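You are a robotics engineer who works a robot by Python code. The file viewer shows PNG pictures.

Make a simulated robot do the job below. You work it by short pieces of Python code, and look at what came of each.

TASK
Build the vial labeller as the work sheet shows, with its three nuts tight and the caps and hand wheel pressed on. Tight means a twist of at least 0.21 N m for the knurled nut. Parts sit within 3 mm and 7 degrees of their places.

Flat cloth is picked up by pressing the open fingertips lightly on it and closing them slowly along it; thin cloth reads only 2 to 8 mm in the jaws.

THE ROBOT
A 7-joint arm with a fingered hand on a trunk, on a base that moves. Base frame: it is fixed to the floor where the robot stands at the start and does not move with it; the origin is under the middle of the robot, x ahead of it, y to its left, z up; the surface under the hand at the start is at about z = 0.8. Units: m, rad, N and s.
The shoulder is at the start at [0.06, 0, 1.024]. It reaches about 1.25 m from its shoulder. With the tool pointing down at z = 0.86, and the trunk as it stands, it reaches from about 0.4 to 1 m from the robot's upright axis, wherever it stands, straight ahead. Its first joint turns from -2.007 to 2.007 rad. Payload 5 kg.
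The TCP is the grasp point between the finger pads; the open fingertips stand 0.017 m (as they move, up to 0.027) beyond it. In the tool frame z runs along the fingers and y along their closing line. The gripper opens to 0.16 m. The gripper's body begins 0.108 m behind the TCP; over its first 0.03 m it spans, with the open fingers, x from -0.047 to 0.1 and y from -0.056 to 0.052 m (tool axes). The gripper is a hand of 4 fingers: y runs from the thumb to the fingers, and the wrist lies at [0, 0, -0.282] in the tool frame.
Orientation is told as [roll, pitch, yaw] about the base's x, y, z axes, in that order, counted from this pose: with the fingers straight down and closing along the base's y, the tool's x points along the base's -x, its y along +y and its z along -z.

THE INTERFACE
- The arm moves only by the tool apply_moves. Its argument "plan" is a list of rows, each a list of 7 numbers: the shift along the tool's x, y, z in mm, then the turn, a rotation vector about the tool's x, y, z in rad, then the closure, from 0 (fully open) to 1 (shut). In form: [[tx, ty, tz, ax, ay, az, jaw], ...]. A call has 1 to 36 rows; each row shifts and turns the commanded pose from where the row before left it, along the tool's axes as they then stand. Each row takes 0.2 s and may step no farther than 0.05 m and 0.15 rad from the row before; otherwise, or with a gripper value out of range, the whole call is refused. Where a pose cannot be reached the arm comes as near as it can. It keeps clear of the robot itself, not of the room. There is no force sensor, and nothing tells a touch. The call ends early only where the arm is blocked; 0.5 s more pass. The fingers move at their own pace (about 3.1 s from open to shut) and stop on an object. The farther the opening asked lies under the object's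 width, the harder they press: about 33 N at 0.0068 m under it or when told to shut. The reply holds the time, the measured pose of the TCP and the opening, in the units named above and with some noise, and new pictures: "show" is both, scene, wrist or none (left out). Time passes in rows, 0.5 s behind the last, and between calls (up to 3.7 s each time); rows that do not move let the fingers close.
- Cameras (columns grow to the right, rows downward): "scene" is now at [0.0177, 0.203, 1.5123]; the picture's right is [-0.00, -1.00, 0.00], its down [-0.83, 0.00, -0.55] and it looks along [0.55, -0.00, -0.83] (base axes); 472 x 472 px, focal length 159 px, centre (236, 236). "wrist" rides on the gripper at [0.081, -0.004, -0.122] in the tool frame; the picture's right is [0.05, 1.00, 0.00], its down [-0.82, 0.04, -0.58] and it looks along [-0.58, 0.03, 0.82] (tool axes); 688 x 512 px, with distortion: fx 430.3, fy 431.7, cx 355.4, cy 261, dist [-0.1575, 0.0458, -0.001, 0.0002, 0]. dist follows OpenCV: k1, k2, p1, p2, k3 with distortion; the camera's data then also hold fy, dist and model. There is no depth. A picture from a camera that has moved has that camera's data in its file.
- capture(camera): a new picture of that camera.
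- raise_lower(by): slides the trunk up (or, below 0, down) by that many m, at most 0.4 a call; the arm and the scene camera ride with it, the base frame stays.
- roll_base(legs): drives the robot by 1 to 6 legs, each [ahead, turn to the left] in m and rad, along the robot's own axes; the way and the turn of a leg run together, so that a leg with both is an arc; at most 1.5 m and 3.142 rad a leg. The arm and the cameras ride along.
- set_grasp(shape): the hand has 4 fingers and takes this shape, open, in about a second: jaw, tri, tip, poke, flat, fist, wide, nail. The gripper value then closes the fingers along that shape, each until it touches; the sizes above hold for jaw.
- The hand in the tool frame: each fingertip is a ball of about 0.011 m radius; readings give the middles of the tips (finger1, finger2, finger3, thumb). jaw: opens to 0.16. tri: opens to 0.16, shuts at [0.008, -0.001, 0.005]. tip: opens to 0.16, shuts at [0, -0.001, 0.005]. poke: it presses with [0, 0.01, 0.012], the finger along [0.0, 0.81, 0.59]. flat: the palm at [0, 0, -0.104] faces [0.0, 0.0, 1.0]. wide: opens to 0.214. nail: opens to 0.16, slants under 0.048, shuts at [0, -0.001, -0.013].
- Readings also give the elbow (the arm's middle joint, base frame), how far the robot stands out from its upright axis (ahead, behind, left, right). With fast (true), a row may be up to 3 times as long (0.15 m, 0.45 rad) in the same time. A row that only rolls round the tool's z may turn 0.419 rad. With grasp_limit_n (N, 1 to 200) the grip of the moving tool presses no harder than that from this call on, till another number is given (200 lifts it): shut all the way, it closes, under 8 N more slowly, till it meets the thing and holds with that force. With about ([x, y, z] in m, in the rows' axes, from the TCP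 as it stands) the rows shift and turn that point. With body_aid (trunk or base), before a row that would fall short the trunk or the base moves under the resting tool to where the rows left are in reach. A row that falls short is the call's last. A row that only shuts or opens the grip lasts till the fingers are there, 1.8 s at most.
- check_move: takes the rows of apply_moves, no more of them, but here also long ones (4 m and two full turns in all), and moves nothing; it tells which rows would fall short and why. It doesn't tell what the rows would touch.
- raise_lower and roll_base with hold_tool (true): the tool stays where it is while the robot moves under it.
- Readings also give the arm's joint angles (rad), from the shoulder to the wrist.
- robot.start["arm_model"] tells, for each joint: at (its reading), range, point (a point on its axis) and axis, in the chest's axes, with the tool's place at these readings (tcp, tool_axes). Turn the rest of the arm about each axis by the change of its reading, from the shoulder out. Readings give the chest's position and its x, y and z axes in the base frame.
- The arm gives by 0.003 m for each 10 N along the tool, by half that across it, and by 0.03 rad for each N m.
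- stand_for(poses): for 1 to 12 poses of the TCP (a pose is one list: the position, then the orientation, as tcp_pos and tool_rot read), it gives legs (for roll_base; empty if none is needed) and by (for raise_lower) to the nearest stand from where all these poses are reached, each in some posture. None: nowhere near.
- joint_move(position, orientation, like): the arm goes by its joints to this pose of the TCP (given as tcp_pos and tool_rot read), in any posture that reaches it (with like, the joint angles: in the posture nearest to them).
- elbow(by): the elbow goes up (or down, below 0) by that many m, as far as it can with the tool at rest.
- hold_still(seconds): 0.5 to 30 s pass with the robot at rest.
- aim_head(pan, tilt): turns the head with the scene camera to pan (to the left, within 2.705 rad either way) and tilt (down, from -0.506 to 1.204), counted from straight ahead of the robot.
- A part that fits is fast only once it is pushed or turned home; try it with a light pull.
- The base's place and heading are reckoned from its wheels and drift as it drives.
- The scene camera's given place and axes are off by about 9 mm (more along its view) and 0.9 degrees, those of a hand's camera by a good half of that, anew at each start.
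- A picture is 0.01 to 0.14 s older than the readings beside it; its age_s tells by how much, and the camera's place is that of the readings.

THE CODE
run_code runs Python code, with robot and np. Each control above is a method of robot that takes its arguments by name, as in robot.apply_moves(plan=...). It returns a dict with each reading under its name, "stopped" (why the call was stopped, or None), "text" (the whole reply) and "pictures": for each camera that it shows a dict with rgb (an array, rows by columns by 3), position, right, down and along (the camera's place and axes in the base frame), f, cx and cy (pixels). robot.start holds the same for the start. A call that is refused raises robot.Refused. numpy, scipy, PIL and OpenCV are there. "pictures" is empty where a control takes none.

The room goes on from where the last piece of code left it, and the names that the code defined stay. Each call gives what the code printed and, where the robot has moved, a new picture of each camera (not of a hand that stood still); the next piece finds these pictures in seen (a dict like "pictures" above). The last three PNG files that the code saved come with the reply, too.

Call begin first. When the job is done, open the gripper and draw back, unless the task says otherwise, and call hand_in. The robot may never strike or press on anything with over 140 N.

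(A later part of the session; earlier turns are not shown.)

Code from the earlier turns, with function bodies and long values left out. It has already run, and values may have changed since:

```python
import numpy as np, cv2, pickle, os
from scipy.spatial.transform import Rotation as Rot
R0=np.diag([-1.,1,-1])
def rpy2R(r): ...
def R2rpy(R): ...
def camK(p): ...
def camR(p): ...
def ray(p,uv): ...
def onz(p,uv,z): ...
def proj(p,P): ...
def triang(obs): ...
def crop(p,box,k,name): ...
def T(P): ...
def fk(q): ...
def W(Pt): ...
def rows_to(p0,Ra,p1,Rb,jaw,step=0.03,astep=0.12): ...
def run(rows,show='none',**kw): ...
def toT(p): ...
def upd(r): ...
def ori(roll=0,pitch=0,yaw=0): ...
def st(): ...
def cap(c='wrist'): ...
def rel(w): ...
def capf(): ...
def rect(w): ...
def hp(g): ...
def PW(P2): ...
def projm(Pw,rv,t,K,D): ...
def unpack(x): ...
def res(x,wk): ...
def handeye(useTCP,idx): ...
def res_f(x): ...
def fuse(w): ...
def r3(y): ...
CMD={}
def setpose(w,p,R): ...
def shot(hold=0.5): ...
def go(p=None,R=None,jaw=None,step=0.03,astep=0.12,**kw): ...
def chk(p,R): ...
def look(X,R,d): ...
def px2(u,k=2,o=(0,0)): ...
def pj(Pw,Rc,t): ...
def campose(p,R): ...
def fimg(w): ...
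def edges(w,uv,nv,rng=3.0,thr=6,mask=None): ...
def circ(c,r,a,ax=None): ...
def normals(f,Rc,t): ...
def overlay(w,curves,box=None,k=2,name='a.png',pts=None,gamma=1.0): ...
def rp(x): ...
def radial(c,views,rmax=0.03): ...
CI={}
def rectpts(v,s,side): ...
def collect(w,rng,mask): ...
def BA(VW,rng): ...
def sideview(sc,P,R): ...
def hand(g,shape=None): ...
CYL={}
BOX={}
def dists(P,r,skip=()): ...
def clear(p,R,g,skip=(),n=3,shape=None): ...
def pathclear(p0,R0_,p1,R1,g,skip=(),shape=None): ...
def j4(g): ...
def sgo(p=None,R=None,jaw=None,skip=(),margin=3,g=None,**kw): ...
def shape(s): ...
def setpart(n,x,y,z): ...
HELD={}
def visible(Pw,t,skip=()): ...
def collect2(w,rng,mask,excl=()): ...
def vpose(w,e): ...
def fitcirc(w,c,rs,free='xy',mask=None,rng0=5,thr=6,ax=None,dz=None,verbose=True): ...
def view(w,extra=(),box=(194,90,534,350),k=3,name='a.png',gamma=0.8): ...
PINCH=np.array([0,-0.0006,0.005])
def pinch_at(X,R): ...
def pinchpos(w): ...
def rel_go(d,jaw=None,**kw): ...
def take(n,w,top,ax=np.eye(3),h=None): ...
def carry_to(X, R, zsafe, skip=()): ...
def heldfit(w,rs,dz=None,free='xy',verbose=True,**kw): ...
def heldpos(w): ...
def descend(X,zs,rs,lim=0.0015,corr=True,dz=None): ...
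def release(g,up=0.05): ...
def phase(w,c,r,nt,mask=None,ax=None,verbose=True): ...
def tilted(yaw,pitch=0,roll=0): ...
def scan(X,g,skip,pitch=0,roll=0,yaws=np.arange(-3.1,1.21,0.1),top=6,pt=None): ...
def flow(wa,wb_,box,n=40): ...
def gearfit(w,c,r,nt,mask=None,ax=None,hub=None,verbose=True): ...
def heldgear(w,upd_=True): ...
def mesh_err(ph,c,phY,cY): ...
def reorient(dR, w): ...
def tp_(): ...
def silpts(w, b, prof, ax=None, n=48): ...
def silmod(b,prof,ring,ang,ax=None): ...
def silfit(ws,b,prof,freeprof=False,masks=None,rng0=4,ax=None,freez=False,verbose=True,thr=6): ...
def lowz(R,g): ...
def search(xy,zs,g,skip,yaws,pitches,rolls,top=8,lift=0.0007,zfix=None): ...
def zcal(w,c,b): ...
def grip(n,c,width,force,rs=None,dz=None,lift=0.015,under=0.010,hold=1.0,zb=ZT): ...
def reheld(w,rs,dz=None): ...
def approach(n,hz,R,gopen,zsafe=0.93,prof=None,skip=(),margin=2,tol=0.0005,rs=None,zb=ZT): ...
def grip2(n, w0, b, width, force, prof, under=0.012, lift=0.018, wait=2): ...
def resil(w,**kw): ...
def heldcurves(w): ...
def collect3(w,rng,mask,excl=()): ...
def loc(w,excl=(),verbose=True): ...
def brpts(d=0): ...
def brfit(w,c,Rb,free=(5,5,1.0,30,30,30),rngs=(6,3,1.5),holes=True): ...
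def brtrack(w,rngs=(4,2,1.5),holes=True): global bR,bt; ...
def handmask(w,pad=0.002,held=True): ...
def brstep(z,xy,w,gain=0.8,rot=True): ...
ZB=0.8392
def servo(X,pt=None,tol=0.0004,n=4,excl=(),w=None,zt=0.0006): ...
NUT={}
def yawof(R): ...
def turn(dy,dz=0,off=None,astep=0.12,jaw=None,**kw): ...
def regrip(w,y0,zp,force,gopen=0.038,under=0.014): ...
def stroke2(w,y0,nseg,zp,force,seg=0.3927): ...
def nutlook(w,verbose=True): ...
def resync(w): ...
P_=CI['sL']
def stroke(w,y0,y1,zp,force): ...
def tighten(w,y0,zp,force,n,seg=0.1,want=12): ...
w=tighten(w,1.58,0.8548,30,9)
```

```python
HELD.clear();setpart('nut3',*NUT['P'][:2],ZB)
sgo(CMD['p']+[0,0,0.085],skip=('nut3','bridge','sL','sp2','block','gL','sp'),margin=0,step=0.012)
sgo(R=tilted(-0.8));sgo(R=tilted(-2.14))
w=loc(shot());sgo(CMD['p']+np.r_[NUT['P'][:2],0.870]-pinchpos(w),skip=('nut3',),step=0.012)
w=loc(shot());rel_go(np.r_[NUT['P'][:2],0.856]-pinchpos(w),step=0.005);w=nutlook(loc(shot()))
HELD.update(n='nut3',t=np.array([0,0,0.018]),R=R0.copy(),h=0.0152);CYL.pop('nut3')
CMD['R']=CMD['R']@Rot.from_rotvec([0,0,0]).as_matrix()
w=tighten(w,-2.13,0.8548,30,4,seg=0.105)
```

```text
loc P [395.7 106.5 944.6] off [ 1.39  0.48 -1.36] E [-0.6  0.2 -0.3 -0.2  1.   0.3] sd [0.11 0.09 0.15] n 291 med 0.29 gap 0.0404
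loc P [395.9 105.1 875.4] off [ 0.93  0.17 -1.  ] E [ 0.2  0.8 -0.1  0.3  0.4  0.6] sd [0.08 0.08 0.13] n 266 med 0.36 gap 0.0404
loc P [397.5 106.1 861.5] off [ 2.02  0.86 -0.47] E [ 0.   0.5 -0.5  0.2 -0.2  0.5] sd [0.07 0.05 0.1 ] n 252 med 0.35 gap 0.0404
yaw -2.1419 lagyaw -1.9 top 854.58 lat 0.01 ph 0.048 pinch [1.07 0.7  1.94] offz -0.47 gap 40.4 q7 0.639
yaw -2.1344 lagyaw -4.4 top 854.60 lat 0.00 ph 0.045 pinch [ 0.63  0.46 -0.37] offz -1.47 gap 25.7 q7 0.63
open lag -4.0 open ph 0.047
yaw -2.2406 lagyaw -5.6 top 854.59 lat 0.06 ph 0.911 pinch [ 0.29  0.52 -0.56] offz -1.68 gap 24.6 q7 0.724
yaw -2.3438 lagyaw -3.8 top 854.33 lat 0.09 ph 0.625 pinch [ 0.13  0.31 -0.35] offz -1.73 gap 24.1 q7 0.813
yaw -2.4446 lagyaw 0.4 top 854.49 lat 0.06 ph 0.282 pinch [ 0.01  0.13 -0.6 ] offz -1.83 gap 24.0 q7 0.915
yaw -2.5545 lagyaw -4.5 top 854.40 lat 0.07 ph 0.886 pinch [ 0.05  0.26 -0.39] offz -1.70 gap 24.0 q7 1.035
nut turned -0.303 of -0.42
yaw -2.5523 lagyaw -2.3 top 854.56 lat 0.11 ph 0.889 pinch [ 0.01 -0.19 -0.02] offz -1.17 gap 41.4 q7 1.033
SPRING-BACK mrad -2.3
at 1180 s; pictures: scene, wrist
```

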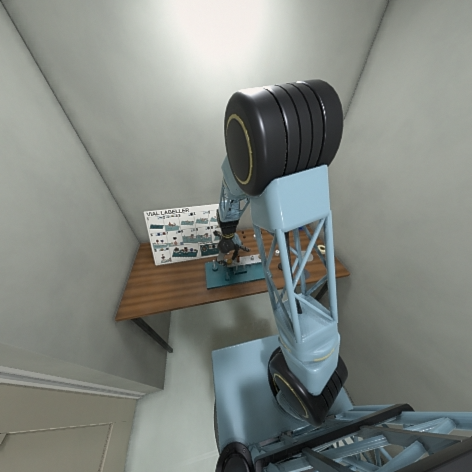

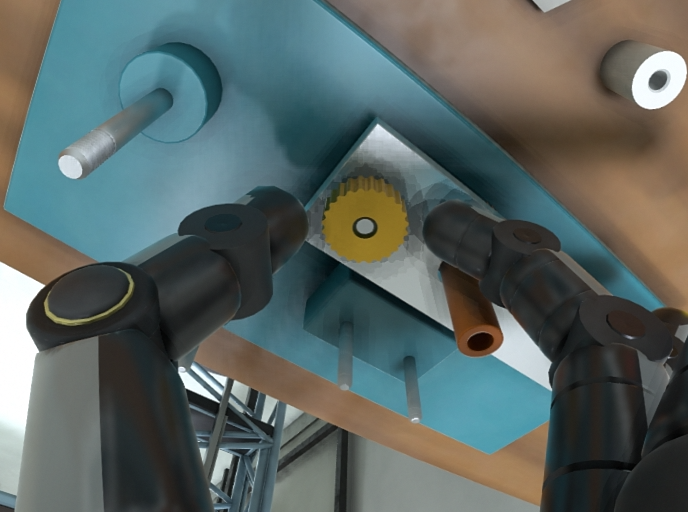

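```python
def tighten(w,y0,zp,force,n,seg=0.1,want=13,gopen=0.039):
    wa=regrip(w,y0,zp,force,under=0.022);w=nutlook(loc(shot(0.5),verbose=False),False);tot=0;l0=w['lag'];z0=w['off'][2];lags=[];ds=[];why=''
    for i in range(n):
        turn(-seg,0,wa['off']);w1=nutlook(loc(shot(0),verbose=False),False);d=((w1['ph']-w['ph'])*24/2/np.pi+0.7)%1-0.7;tot+=d*2*np.pi/24;w=w1;lags.append(w['lag']-l0);ds.append(d*2*np.pi/24)
        if w['off'][2]-z0>0.0015 or np.hypot(*(pinchpos(w)-NUT['P'])[:2])>0.0025: why='climbing';break
        if len(lags)>1 and min(lags[-2:])>want: why='lag reached';break
    g_=w['gap'];go(jaw=j4(gopen));w2=nutlook(loc(shot(1.2),verbose=False),False);w2['sb']=w['lag']-w2['lag']
    print('lags',np.round(lags,0),'nut steps',np.round(ds,2),'sum',round(tot,2),why,'gap',g_,'top',round(NUT['top']*1000,2),'ph',round((w2['ph']*24/2/np.pi)%1,2),'SPRING-BACK',round(w2['sb'],1));return w2
for k in range(6):
    w=tighten(w,-2.13,0.8546,30,4,seg=0.105)
    if w['sb']>11: break
```

```text
lags [5. 9. 5. 5.] nut steps [-0.09 -0.1  -0.11 -0.1 ] sum -0.4  gap 0.0206 top 854.24 ph 0.4 SPRING-BACK 0.7
lags [ 5. -0.  2.  5.] nut steps [-0.1  -0.11 -0.1  -0.1 ] sum -0.4  gap 0.0214 top 854.43 ph 0.8 SPRING-BACK 3.8
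lags [4. 4. 3. 1.] nut steps [-0.1  -0.04 -0.02 -0.06] sum -0.22  gap 0.02 top 854.21 ph 0.85 SPRING-BACK 2.0
lags [6. 4. 7. 6.] nut steps [-0.05 -0.1  -0.1  -0.1 ] sum -0.35  gap 0.0251 top 854.22 ph 0.57 SPRING-BACK 6.7
lags [ 3.  1.  7. -1.] nut steps [-0.02 -0.   -0.03 -0.  ] sum -0.05 climbing gap 0.0228 top 854.2 ph 0.4 SPRING-BACK 5.7
lags [4. 6. 3. 5.] nut steps [-0.07 -0.1  -0.1  -0.09] sum -0.36  gap 0.0234 top 854.41 ph 0.06 SPRING-BACK 7.2
at 1257 s; pictures: scene, wrist
```

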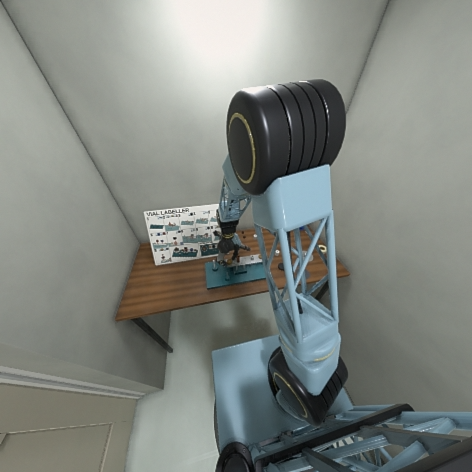

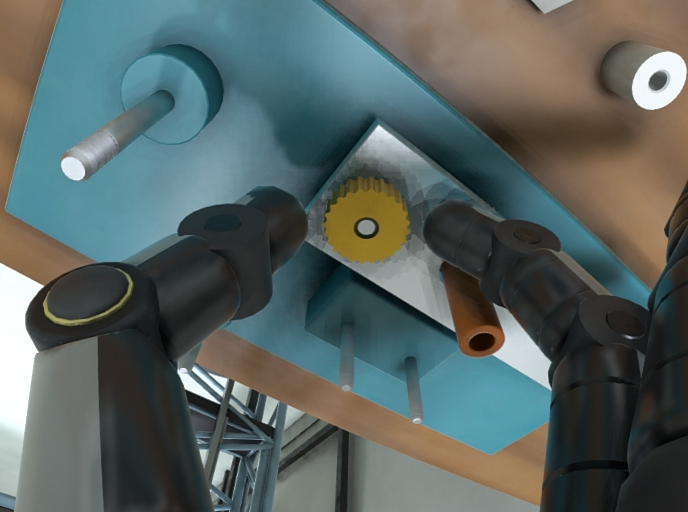

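```python
for k in range(5):
    w=tighten(w,-2.13,0.8545,33,4,seg=0.105)
    if w['sb']>11.5: break
```

```text
lags [ 0.  8. 10.  4.] nut steps [-0.   -0.01 -0.02 -0.03] sum -0.07 climbing gap 0.0161 top 854.07 ph 0.78 SPRING-BACK 5.7
lags [3. 4. 8. 5.] nut steps [-0.    0.   -0.01 -0.04] sum -0.05  gap 0.024 top 854.27 ph 0.65 SPRING-BACK 8.4
lags [5. 3. 1. 4.] nut steps [-0.01  0.   -0.   -0.01] sum -0.02  gap 0.0226 top 854.07 ph 0.62 SPRING-BACK 8.9
lags [5.] nut steps [-0.01] sum -0.01 climbing gap 0.0197 top 854.15 ph 0.59 SPRING-BACK 4.5
lags [ 0.  3. -2.  7.] nut steps [-0.01  0.    0.   -0.01] sum -0.01  gap 0.0239 top 854.03 ph 0.57 SPRING-BACK 9.2
at 1314 s; pictures: scene, wrist
```

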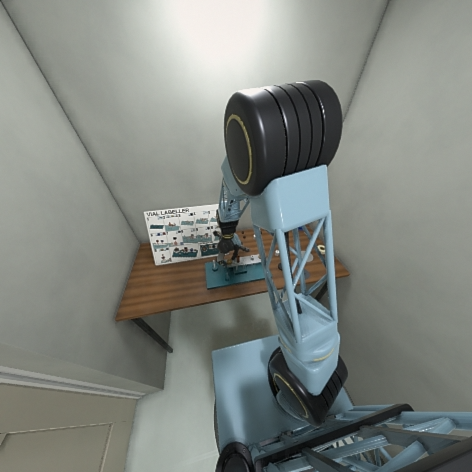

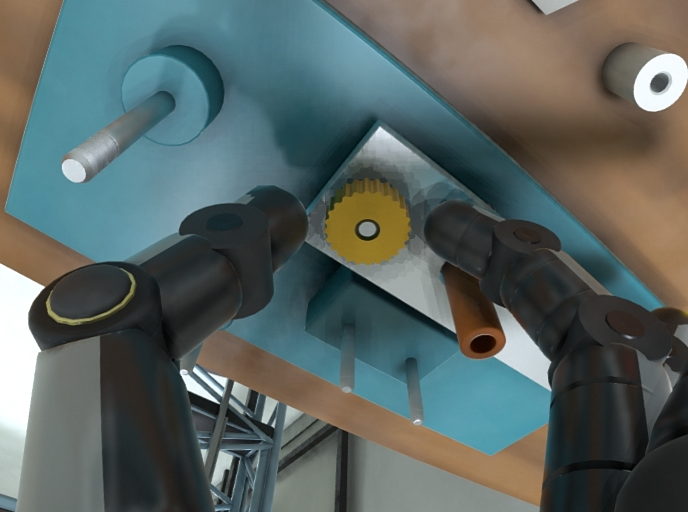

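```python
R=tilted(-2.25,0,0.06)
for yw in (-2.2,-2.3,-2.45,-2.6): R_=tilted(yw,0,0.06);print(yw,clear(np.r_[NUT['P'][:2],0.8524]-R_@PINCH,R_,0.027,('sL','sp2'),3))
go(CMD['p']+(CMD['R']-tilted(yawof(CMD['R']),0,0.06))@PINCH+[0,0,0.001],tilted(yawof(CMD['R']),0,0.06));w=nutlook(loc(shot()))
for k in range(3):
    w=tighten(w,-2.24,0.8527,40,4,seg=0.09)
    if w['sb']>12: break
view(w);
```

```text
-2.2 [(-2.7, 'bridge', 'tnail'), (15.4, 'org', 'fnail'), (16.8, 'sheet', 'spareD')]
-2.3 [(-1.8, 'bridge', 'tnail'), (13.6, 'org', 'fnail'), (18.8, 'plate', 'tnail')]
-2.45 [(0.4, 'bridge', 'fnail'), (11.7, 'org', 'fnail'), (17.2, 'pO', 'finger')]
-2.6 [(0.4, 'bridge', 'fnail'), (5.6, 'org', 'finger2'), (11.6, 'pO', 'finger')]
loc P [396.3 106.3 860.2] off [ 1.65 -0.11 -1.16] E [ 0.   0.1  0.1  0.4 -0.2  0.3] sd [0.07 0.06 0.07] n 224 med 0.45 gap 0.0394
yaw -2.5538 lagyaw -3.8 top 854.16 lat 0.15 ph 0.572 pinch [0.41 0.67 1.02] offz -1.16 gap 39.4 q7 1.196
lags [ 7. 13. 14.] nut steps [-0.04 -0.08 -0.08] sum -0.2 lag reached gap 0.0159 top 854.27 ph 0.5 SPRING-BACK 10.7
lags [-1.] nut steps [-0.] sum -0.0 climbing gap 0.019 top 854.12 ph 0.32 SPRING-BACK 1.7
lags [ 9.  7. 10. 13.] nut steps [-0.06 -0.09 -0.07 -0.17] sum -0.4  gap 0.0169 top 857.11 ph 0.25 SPRING-BACK 16.6
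at 1351 s; pictures: scene, wrist, a.png
```

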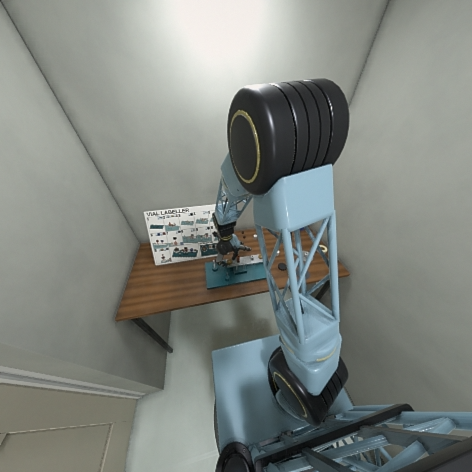

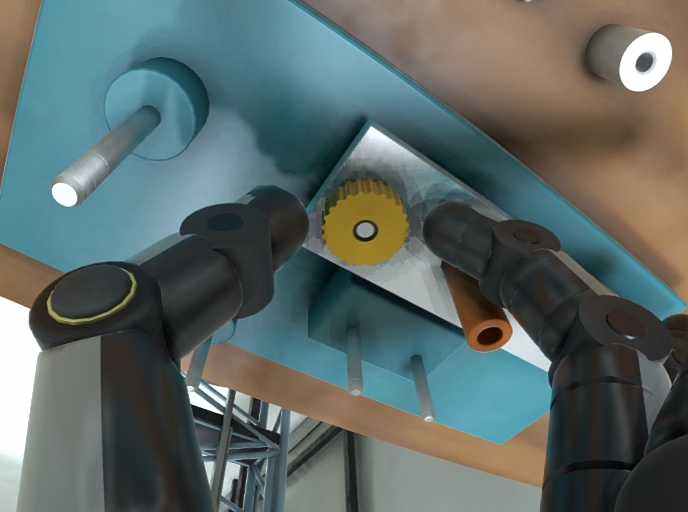

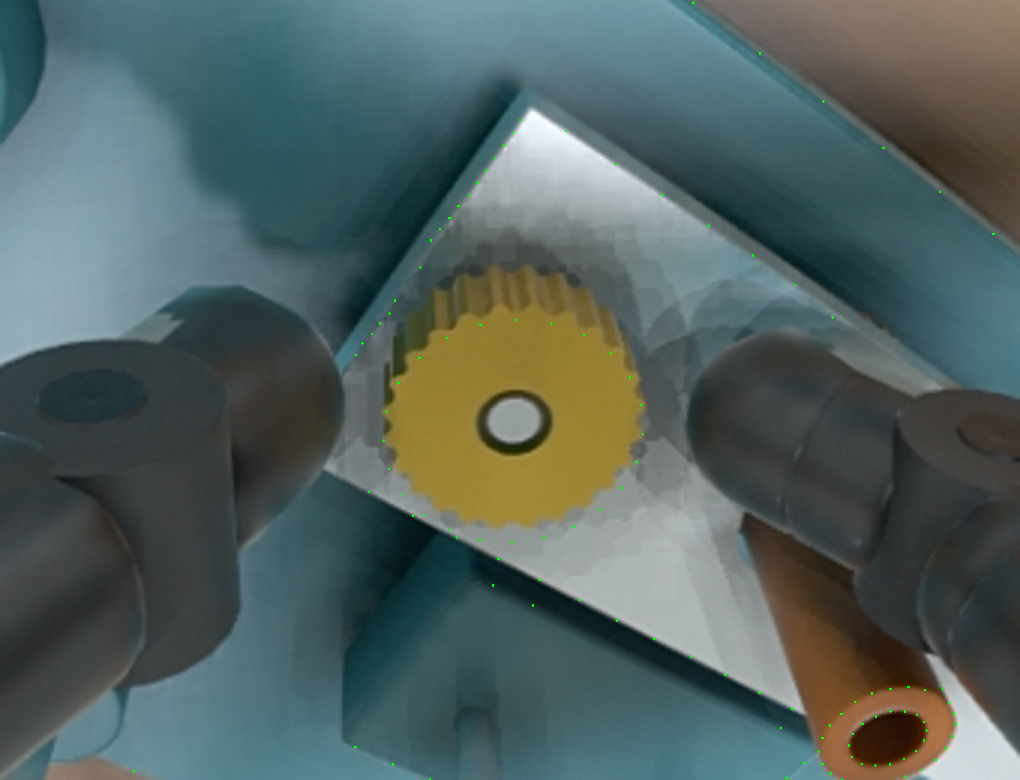

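```python
import inspect
HELD.clear()
setpart('nut3',*CI['sL'][:2],ZB)
r=rel_go([0,0,0.08])
w=loc(shot()); print(w['off'])
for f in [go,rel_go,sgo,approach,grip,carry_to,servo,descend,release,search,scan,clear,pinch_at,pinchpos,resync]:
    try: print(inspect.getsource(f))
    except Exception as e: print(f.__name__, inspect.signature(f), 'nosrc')
```

```text
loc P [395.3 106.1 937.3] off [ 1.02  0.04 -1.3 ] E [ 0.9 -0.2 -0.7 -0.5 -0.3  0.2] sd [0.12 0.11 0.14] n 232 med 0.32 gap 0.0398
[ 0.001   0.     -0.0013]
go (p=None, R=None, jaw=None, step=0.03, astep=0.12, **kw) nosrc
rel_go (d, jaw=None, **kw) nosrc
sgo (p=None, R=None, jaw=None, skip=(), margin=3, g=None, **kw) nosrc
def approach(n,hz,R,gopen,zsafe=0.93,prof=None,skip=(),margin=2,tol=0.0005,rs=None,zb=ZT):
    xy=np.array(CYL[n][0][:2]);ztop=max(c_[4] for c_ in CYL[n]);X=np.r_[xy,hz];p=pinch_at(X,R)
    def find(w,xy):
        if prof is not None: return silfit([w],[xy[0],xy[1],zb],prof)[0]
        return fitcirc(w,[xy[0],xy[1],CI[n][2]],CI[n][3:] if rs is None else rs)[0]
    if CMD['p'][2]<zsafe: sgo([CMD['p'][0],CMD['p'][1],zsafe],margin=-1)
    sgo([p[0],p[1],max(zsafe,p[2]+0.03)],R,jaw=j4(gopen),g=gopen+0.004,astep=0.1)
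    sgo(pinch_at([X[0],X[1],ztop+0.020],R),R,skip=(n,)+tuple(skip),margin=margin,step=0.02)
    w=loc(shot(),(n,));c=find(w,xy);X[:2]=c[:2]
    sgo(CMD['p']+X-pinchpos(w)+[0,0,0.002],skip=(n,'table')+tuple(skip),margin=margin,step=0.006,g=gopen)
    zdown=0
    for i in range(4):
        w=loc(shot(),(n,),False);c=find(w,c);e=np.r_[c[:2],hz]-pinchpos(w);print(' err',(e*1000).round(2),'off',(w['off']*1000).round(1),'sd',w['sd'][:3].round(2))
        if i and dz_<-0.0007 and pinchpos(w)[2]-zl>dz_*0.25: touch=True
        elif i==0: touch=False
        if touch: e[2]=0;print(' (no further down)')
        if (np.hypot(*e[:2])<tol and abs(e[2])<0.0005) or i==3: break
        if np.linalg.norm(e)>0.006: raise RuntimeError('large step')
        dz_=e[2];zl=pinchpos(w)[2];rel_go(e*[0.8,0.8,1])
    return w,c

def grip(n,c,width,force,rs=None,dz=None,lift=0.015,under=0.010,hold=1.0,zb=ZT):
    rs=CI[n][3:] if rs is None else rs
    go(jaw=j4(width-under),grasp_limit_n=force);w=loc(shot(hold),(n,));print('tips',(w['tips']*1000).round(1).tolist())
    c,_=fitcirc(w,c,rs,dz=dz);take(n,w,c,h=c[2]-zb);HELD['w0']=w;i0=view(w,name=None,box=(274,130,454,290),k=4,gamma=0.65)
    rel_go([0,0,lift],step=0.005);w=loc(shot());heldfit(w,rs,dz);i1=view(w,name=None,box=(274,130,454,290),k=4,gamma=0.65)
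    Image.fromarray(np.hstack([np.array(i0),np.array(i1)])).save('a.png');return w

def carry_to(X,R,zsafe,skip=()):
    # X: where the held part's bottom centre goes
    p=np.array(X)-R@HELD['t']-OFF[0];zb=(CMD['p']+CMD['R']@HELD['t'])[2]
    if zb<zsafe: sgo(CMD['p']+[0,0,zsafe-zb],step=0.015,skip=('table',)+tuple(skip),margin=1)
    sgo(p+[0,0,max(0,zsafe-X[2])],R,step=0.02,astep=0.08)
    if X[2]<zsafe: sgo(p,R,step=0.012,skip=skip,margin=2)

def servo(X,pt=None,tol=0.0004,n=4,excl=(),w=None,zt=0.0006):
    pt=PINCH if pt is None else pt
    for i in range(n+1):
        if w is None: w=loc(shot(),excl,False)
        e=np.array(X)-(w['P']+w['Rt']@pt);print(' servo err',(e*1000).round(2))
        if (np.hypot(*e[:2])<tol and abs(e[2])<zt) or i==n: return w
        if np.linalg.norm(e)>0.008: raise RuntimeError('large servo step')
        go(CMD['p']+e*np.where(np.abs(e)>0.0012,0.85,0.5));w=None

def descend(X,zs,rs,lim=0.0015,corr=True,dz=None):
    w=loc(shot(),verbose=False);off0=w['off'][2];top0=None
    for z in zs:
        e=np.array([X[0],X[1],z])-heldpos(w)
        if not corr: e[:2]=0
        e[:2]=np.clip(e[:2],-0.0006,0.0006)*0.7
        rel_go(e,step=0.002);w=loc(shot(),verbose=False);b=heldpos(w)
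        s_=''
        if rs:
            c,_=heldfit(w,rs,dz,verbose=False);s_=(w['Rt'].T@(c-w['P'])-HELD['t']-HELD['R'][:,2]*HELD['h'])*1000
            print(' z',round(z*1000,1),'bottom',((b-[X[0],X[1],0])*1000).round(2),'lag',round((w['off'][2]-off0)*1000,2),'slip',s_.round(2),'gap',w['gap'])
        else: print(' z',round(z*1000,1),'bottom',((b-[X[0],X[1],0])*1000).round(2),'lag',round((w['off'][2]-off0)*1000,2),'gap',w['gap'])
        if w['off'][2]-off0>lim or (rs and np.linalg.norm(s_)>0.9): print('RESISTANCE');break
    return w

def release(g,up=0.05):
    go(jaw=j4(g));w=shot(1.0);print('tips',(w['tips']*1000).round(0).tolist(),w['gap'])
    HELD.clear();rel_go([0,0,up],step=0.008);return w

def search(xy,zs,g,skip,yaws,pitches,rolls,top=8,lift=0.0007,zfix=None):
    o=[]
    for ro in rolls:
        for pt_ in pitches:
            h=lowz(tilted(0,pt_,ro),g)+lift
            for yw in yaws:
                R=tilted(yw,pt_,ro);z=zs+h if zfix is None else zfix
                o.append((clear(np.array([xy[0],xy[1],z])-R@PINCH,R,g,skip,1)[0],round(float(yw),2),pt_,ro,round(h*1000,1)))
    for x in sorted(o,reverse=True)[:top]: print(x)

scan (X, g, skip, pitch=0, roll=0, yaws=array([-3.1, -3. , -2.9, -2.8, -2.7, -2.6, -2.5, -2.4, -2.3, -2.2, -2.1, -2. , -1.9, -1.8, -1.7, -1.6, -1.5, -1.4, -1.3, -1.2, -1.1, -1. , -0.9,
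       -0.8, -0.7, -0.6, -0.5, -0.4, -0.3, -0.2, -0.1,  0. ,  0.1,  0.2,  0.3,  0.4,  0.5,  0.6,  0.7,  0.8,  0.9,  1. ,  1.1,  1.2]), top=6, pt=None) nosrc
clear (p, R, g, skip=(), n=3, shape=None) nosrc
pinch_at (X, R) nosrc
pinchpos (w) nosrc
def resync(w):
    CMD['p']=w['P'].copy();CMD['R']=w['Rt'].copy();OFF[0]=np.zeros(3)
at 1353 s; pictures: scene, wrist
```

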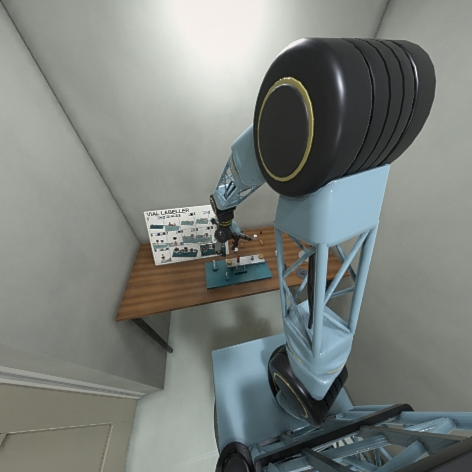

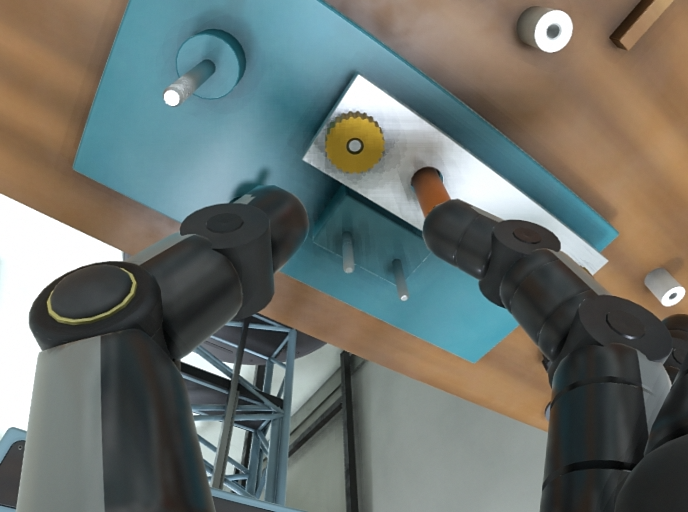

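```python
setpart('nut2',*CI['sR'][:2],ZB)
print(CYL['nut2'],CYL['nut3'],CYL['org'],CYL['wht'])
for y in np.arange(-2.9,1.2,0.2):
    o=[]
    for ro in (0,0.06):
        R=tilted(y,0,ro)
        o.append([clear(pinch_at([*CI['sR'][:2],0.8535],R),R,g,('nut2','sR','bridge'),1) for g in (0.039,0.028)])
    print(round(y,1),o)
print(yawof(CMD['R']),w['q'])
```

```text
[(np.float64(0.3947221891919483), np.float64(-0.07404261931242972), 0.015, 0.8392, 0.8542)] [(np.float64(0.39584621130247627), np.float64(0.10577007161406386), 0.015, 0.8392, 0.8542)] [(np.float64(0.3953787484117037), np.float64(0.055762273574791986), 0.025, 0.8175, 0.829), (np.float64(0.3953787484117037), np.float64(0.055762273574791986), 0.008, 0.8175, 0.8795)] [(np.float64(0.39493382060079774), np.float64(-0.02399347562223497), 0.025, 0.8175, 0.829), (np.float64(0.39493382060079774), np.float64(-0.02399347562223497), 0.008, 0.8175, 0.8635)]
-2.9 [[[(-4.6, 'wht', 'thumb')], [(-1.7, 'wht', 'thumb')]], [[(-6.4, 'wht', 'thumb')], [(-3.2, 'wht', 'thumb')]]]
-2.7 [[[(1.7, 'wht', 'thumb')], [(3.4, 'wht', 'thumb')]], [[(0.8, 'wht', 'thumb')], [(2.3, 'wht', 'thumb2')]]]
-2.5 [[[(9.1, 'wht', 'thumb')], [(9.8, 'wht', 'thumb')]], [[(8.7, 'wht', 'tnail')], [(8.9, 'wht', 'tnail')]]]
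-2.3 [[[(13.4, 'wht', 'tnail')], [(13.0, 'wht', 'tnail')]], [[(11.7, 'wht', 'tnail')], [(11.6, 'wht', 'tnail')]]]
-2.1 [[[(18.3, 'wht', 'tnail')], [(15.3, 'sp1', 'finger')]], [[(17.0, 'wht', 'tnail')], [(15.0, 'sp1', 'thumb')]]]
-1.9 [[[(19.0, 'sp1', 'finger')], [(15.3, 'sp1', 'finger')]], [[(18.5, 'sp1', 'thumb')], [(15.0, 'sp1', 'thumb')]]]
-1.7 [[[(19.0, 'sp1', 'finger')], [(15.3, 'sp1', 'finger')]], [[(18.5, 'sp1', 'thumb')], [(15.0, 'sp1', 'thumb')]]]
-1.5 [[[(19.0, 'sp1', 'finger')], [(15.3, 'sp1', 'finger')]], [[(18.5, 'sp1', 'thumb')], [(15.0, 'sp1', 'thumb')]]]
-1.3 [[[(19.0, 'sp1', 'finger')], [(15.3, 'sp1', 'finger')]], [[(18.5, 'sp1', 'thumb')], [(15.0, 'sp1', 'thumb')]]]
-1.1 [[[(19.0, 'sp1', 'finger')], [(15.3, 'sp1', 'finger')]], [[(18.5, 'sp1', 'thumb')], [(15.0, 'sp1', 'thumb')]]]
-0.9 [[[(14.3, 'wht', 'fnail')], [(14.0, 'wht', 'fnail')]], [[(15.9, 'wht', 'fnail')], [(15.0, 'sp1', 'thumb')]]]
-0.7 [[[(11.3, 'wht', 'fnail')], [(11.3, 'wht', 'fnail')]], [[(12.6, 'wht', 'finger')], [(12.4, 'wht', 'finger2')]]]
-0.5 [[[(4.0, 'wht', 'finger2')], [(3.4, 'wht', 'finger2')]], [[(4.1, 'wht', 'finger')], [(4.0, 'wht', 'finger2')]]]
-0.3 [[[(-11.6, 'org', 'spare')], [(-11.6, 'org', 'spare')]], [[(-10.0, 'org', 'spare')], [(-10.0, 'org', 'spare')]]]
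-0.1 [[[(-12.7, 'wht', 'finger')], [(-10.5, 'wht', 'finger2')]], [[(-10.3, 'wht', 'finger')], [(-7.9, 'wht', 'finger2')]]]
0.1 [[[(-12.4, 'wht', 'finger')], [(-10.5, 'wht', 'finger2')]], [[(-10.3, 'wht', 'finger')], [(-7.9, 'wht', 'finger2')]]]
0.3 [[[(-10.3, 'org', 'spare')], [(-10.3, 'org', 'spare')]], [[(-9.7, 'org', 'spare')], [(-9.7, 'org', 'spare')]]]
0.5 [[[(4.1, 'block', 'spareD')], [(3.8, 'wht', 'finger2')]], [[(4.5, 'wht', 'finger')], [(4.3, 'wht', 'finger2')]]]
0.7 [[[(-8.6, 'gR', 'spareM')], [(-8.6, 'gR', 'spareM')]], [[(-8.0, 'gR', 'spareM')], [(-8.0, 'gR', 'spareM')]]]
0.9 [[[(7.5, 'block', 'spareD')], [(7.5, 'block', 'spareD')]], [[(9.6, 'gR', 'spareM')], [(9.6, 'gR', 'spareM')]]]
1.1 [[[(19.0, 'sp1', 'finger')], [(15.3, 'sp1', 'finger')]], [[(18.5, 'sp1', 'thumb')], [(15.0, 'sp1', 'thumb')]]]
-2.6000000000000005 [-0.449  0.22  -0.239  2.11  -0.009  0.799  1.26 ]
at 1353 s; pictures: none, as the robot has not moved
```

```python
resync(w)
NUT['P']=np.array(CI['sR'][:3]);NUT['top']=0.8544
R=tilted(-1.2,0,0.06)
X=np.array([*NUT['P'][:2],0.93])
sgo(pinch_at(X,R),R,jaw=j4(0.039),astep=0.1)
X[2]=0.875;sgo(pinch_at(X,R),R,skip=('nut2','sR'),step=0.015)
w=servo(X)
rel_go([0,0,-0.022],step=0.006)
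w=nutlook(loc(shot()))
w=tighten(w,-1.2,0.8525,40,6,want=18)
view(w)
```

```text
servo err [-0.08 -0.54 -0.58]
 servo err [-0.09  0.45 -0.17]
 servo err [ 0.85  0.21 -0.06]
 servo err [-0.17  0.34  0.04]
loc P [395.2 -74.5 857.3] off [-0.12 -0.64 -0.32] E [ 1.1  0.3  0.5 -0.  -0.2 -0.1] sd [0.09 0.08 0.18] n 114 med 0.22 gap 0.0398
yaw -1.2071 lagyaw -7.1 top 854.04 lat 0.20 ph 0.301 pinch [ 0.37 -0.46 -1.77] offz -0.32 gap 39.8 q7 -0.632
lags [6.] nut steps [-0.] sum -0.0 climbing gap 0.019 top 854.2 ph 0.93 SPRING-BACK 5.6
at 1374 s; pictures: scene, wrist, a.png
```

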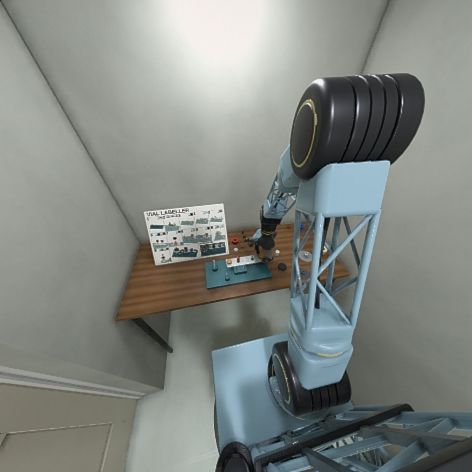

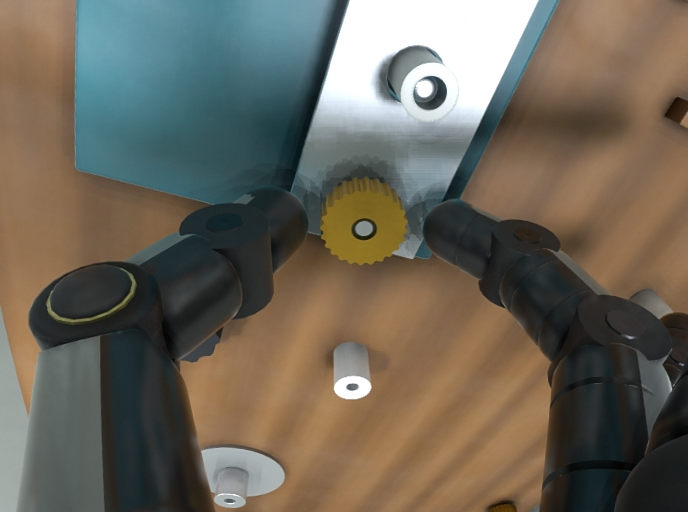

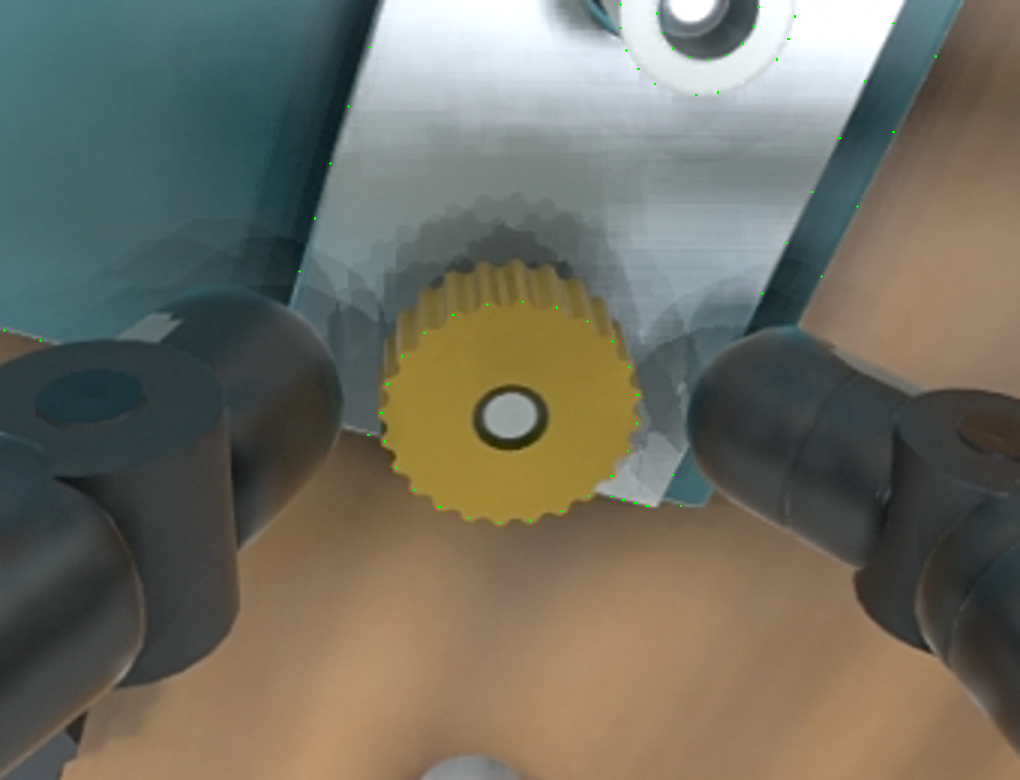

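```python
w=nutlook(loc(shot()))
wa=regrip(w,-1.2,0.8518,28,under=0.014)
nutlook(wa['open']);nutlook(wa);view(wa,name='b.png')
w=wa
for i in range(5):
    turn(-0.08,0,wa['off']);w=nutlook(loc(shot(0),verbose=False))
    if w['off'][2]-wa['off'][2]>0.0015 or w['gap']<0.024: break
view(w,name='c.png')
go(jaw=j4(0.039));w2=nutlook(loc(shot(1.2),verbose=False));print('sb',w['lag']-w2['lag']);w=w2
```

```text
loc P [395.4 -74.3 857.7] off [-0.31 -0.21 -0.04] E [ 0.3  0.4 -1.   0.3  0.3 -0.3] sd [0.09 0.09 0.21] n 119 med 0.25 gap 0.0395
yaw -1.3034 lagyaw -3.4 top 854.22 lat 0.29 ph 0.925 pinch [ 0.65 -0.25 -1.59] offz -0.04 gap 39.5 q7 -0.536
yaw -1.2040 lagyaw -4.0 top 854.07 lat 0.37 ph 0.925 pinch [ 0.26  0.03 -1.84] offz 1.06 gap 38.9 q7 -0.628
yaw -1.2014 lagyaw -1.4 top 853.91 lat 0.29 ph 0.740 pinch [0.2  0.69 0.83] offz 3.58 gap 24.3 q7 -0.635
yaw -1.2713 lagyaw 8.7 top 854.24 lat 0.40 ph 0.730 pinch [0.26 0.99 0.49] offz 3.57 gap 24.3 q7 -0.572
yaw -1.3520 lagyaw 8.0 top 854.24 lat 0.25 ph 0.706 pinch [-0.15  1.71  0.79] offz 3.87 gap 24.0 q7 -0.489
yaw -1.4373 lagyaw 2.7 top 854.33 lat 0.29 ph 0.723 pinch [-0.37  3.03  1.2 ] offz 4.37 gap 23.7 q7 -0.41
yaw -1.4437 lagyaw -3.7 top 854.07 lat 0.18 ph 0.835 pinch [ 0.13  0.63 -2.62] offz 0.29 gap 39.6 q7 -0.405
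sb 6.4012211462392
at 1386 s; pictures: scene, wrist, b.png, c.png
```

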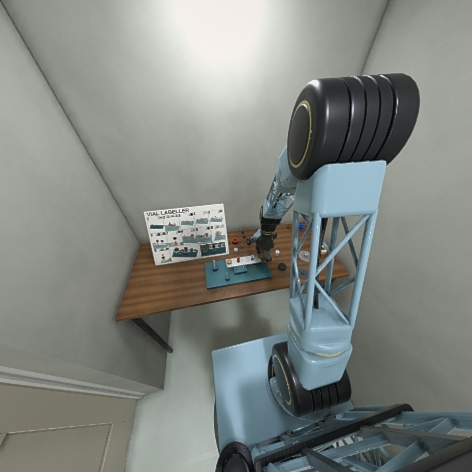

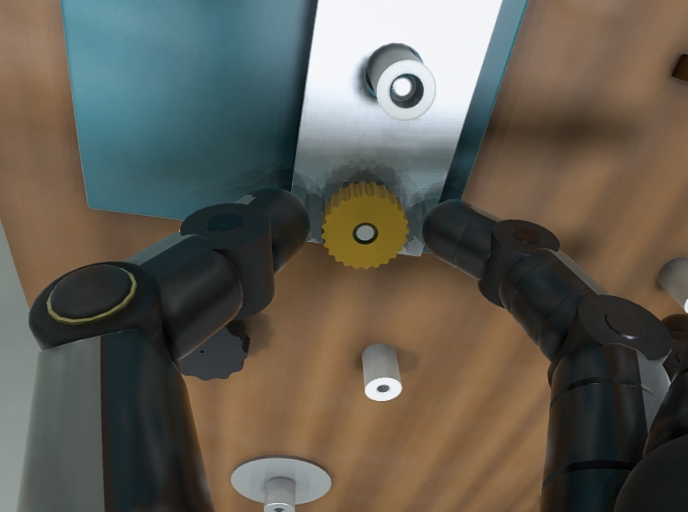

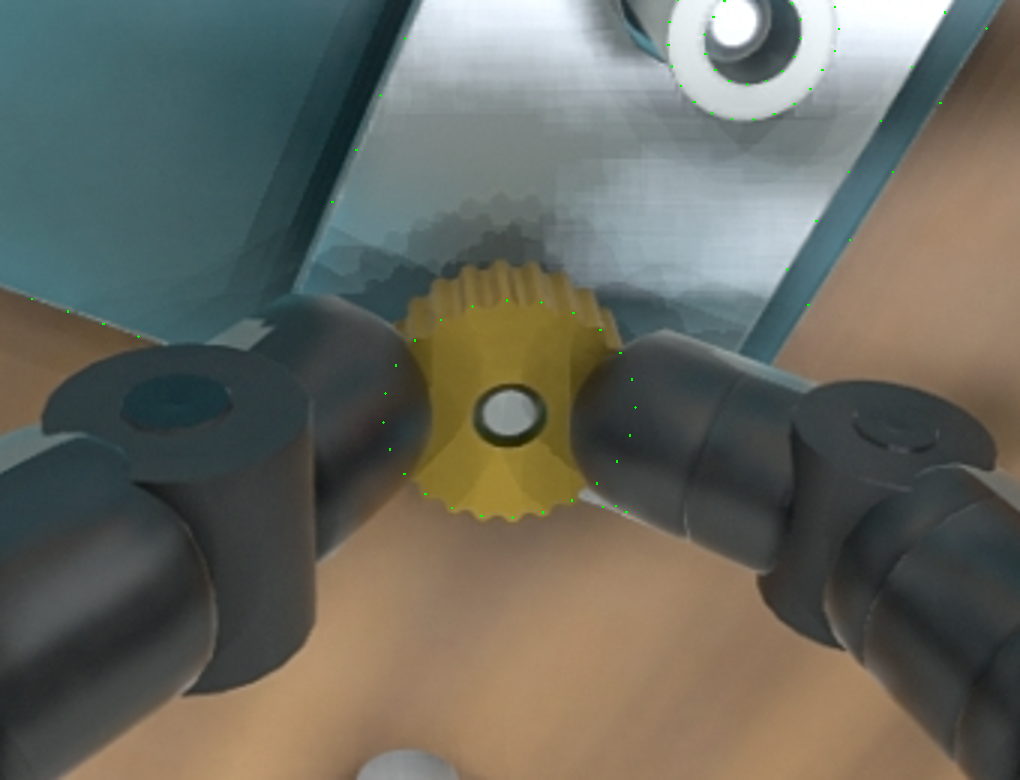

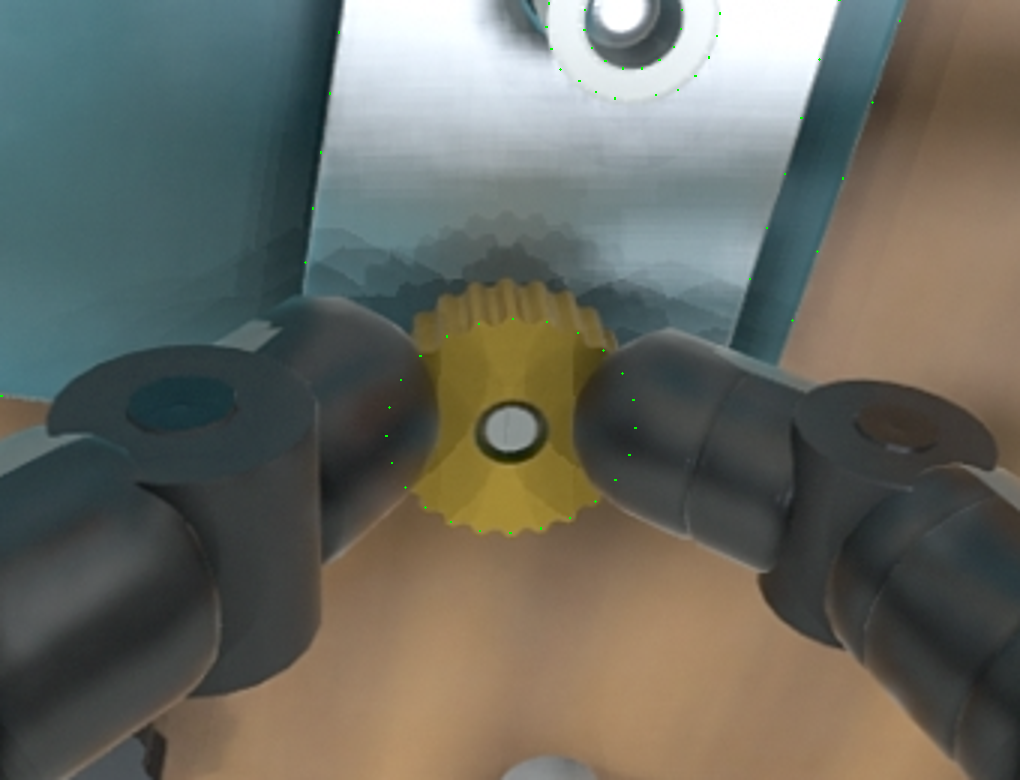

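```python
print(wa.keys())
for x in (wa['open'],wa,w): print((x['tips']*1000).round(1).tolist(),x['gap'])
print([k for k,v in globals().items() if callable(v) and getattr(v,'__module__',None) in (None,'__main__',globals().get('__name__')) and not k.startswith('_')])
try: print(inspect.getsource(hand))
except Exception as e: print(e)
S,lab=hand(0.028)
for l in set(lab): print(l,(S[lab==l]*1000).round(1).tolist()[:6])
print(BOX['bridge'])
```

```text
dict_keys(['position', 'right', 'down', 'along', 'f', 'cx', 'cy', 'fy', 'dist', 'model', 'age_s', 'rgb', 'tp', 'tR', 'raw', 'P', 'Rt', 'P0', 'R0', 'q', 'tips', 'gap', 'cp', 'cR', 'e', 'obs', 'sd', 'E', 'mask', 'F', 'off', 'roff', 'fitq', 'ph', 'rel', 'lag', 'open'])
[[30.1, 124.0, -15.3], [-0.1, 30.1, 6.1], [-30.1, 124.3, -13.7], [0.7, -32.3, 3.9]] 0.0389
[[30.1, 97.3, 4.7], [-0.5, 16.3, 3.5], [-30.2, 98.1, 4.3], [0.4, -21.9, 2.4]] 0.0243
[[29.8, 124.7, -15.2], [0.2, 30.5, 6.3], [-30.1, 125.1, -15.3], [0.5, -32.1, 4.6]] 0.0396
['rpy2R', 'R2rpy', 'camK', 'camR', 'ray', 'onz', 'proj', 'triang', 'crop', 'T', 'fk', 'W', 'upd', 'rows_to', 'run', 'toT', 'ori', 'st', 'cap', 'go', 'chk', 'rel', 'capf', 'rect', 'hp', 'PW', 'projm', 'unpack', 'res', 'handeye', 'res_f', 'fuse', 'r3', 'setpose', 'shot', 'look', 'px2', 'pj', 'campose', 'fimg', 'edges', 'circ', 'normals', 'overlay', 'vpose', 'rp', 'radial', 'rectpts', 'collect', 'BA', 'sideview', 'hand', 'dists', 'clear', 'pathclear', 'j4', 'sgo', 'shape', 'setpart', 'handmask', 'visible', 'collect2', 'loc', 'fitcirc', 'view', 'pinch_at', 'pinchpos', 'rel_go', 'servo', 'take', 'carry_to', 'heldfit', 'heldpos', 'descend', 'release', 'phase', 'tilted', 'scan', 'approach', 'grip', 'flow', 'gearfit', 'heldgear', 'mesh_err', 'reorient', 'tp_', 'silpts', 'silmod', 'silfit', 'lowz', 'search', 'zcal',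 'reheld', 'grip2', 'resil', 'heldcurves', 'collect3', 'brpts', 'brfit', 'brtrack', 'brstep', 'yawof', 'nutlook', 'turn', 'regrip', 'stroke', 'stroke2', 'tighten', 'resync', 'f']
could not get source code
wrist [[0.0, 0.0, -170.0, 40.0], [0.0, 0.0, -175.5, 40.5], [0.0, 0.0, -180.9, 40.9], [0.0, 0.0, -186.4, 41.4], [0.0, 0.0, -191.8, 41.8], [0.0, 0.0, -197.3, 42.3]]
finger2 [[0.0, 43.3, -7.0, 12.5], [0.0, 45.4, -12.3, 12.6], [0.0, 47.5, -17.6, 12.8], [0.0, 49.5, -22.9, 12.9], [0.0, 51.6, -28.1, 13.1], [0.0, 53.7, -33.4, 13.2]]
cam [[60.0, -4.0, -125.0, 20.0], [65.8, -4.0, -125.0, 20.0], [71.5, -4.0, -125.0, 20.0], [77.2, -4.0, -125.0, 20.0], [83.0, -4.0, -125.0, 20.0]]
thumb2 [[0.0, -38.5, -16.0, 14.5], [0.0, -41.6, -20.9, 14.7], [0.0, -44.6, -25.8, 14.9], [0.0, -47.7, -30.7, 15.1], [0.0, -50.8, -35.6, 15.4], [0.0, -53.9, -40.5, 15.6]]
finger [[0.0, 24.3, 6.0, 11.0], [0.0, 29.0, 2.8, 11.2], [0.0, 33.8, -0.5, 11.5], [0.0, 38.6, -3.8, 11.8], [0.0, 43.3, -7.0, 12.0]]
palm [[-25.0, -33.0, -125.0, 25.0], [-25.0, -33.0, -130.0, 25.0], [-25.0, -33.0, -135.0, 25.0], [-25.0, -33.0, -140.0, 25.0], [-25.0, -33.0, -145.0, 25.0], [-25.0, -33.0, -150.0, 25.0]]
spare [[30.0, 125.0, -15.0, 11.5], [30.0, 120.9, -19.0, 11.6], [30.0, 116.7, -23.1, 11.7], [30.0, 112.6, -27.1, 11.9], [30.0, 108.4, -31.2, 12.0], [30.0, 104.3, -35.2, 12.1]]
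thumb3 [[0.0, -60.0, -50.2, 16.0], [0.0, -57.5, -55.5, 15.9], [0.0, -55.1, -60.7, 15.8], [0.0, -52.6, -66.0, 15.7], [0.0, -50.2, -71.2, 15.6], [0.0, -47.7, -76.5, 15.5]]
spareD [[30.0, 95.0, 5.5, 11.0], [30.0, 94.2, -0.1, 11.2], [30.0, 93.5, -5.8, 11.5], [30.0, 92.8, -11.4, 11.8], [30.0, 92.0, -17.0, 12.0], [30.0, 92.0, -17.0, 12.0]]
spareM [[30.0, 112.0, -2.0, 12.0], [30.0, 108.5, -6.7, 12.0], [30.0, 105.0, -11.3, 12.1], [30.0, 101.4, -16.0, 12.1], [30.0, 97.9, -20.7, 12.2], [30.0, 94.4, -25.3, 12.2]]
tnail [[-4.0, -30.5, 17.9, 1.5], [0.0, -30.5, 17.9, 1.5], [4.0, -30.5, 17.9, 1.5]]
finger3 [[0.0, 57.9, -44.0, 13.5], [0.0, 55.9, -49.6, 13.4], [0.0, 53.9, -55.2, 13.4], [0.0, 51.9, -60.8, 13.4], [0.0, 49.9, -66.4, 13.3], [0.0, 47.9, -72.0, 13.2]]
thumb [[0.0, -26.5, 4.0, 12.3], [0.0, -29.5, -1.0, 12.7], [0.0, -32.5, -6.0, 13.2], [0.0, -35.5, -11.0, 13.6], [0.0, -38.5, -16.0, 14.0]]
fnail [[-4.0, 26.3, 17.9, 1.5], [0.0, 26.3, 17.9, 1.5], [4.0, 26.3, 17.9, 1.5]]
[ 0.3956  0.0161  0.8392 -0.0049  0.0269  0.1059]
at 1386 s; pictures: none, as the robot has not moved
```

```python
def firm(w,y0,zp,force,n=3,seg=0.08,under=0.016,press=0.0):
    wa=regrip(w,y0,zp,force,under=under);p0=(wa['open']['ph']*24/2/np.pi)%1;l0=wa['open']['lag'];out=[]
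    if press: rel_go([0,0,-press]);wa2=nutlook(loc(shot(0.5),verbose=False),False)
    else: wa2=wa
    def row(x): return (round(x['lag']-l0,1),round((x['ph']*24/2/np.pi)%1,2),((pinchpos(x)-NUT['P'])*1000).round(1).tolist(),round(x['off'][2]*1000,1),(x['tips'][[1,3]]*1000).round(1).tolist())
    print(' closed',row(wa2))
    for i in range(n):
        turn(-seg,0,wa2['off']);w=nutlook(loc(shot(0.5),verbose=False),False);print(' step',row(w))
        if np.hypot(*(pinchpos(w)-NUT['P'])[:2])>0.003 or w['tips'][1][1]-w['tips'][3][1]<0.030: break
    view(w,name='c.png')
    if press: rel_go([0,0,press])
    go(jaw=j4(0.039));w2=nutlook(loc(shot(1.2),verbose=False),False);print('open ph',round(p0,2),'->',round((w2['ph']*24/2/np.pi)%1,2),'lag',round(w2['lag']-l0,1),'top',round(NUT['top']*1000,2));return w2
w=firm(w,-1.2,0.8522,22,n=3,under=0.008,press=0.003)
```

```text
closed (np.float64(0.4), np.float64(0.73), [0.7, 0.1, 0.6], np.float64(5.6), [[-0.3, 16.4, 3.6], [0.2, -22.1, 2.4]])
 step (np.float64(2.0), np.float64(0.13), [-1.5, 1.5, -0.6], np.float64(4.4), [[0.4, 20.3, 4.3], [0.2, -22.1, 2.4]])
 step (np.float64(0.2), np.float64(0.77), [-0.8, 0.1, -0.4], np.float64(4.6), [[-0.2, 19.8, 5.3], [0.2, -22.1, 2.4]])
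 step (np.float64(2.6), np.float64(0.78), [-0.9, -1.4, -0.1], np.float64(4.8), [[0.4, 20.5, 6.8], [0.4, -23.3, 3.6]])
open ph 0.84 -> 0.61 lag 2.2 top 854.0
at 1401 s; pictures: scene, wrist, c.png
```

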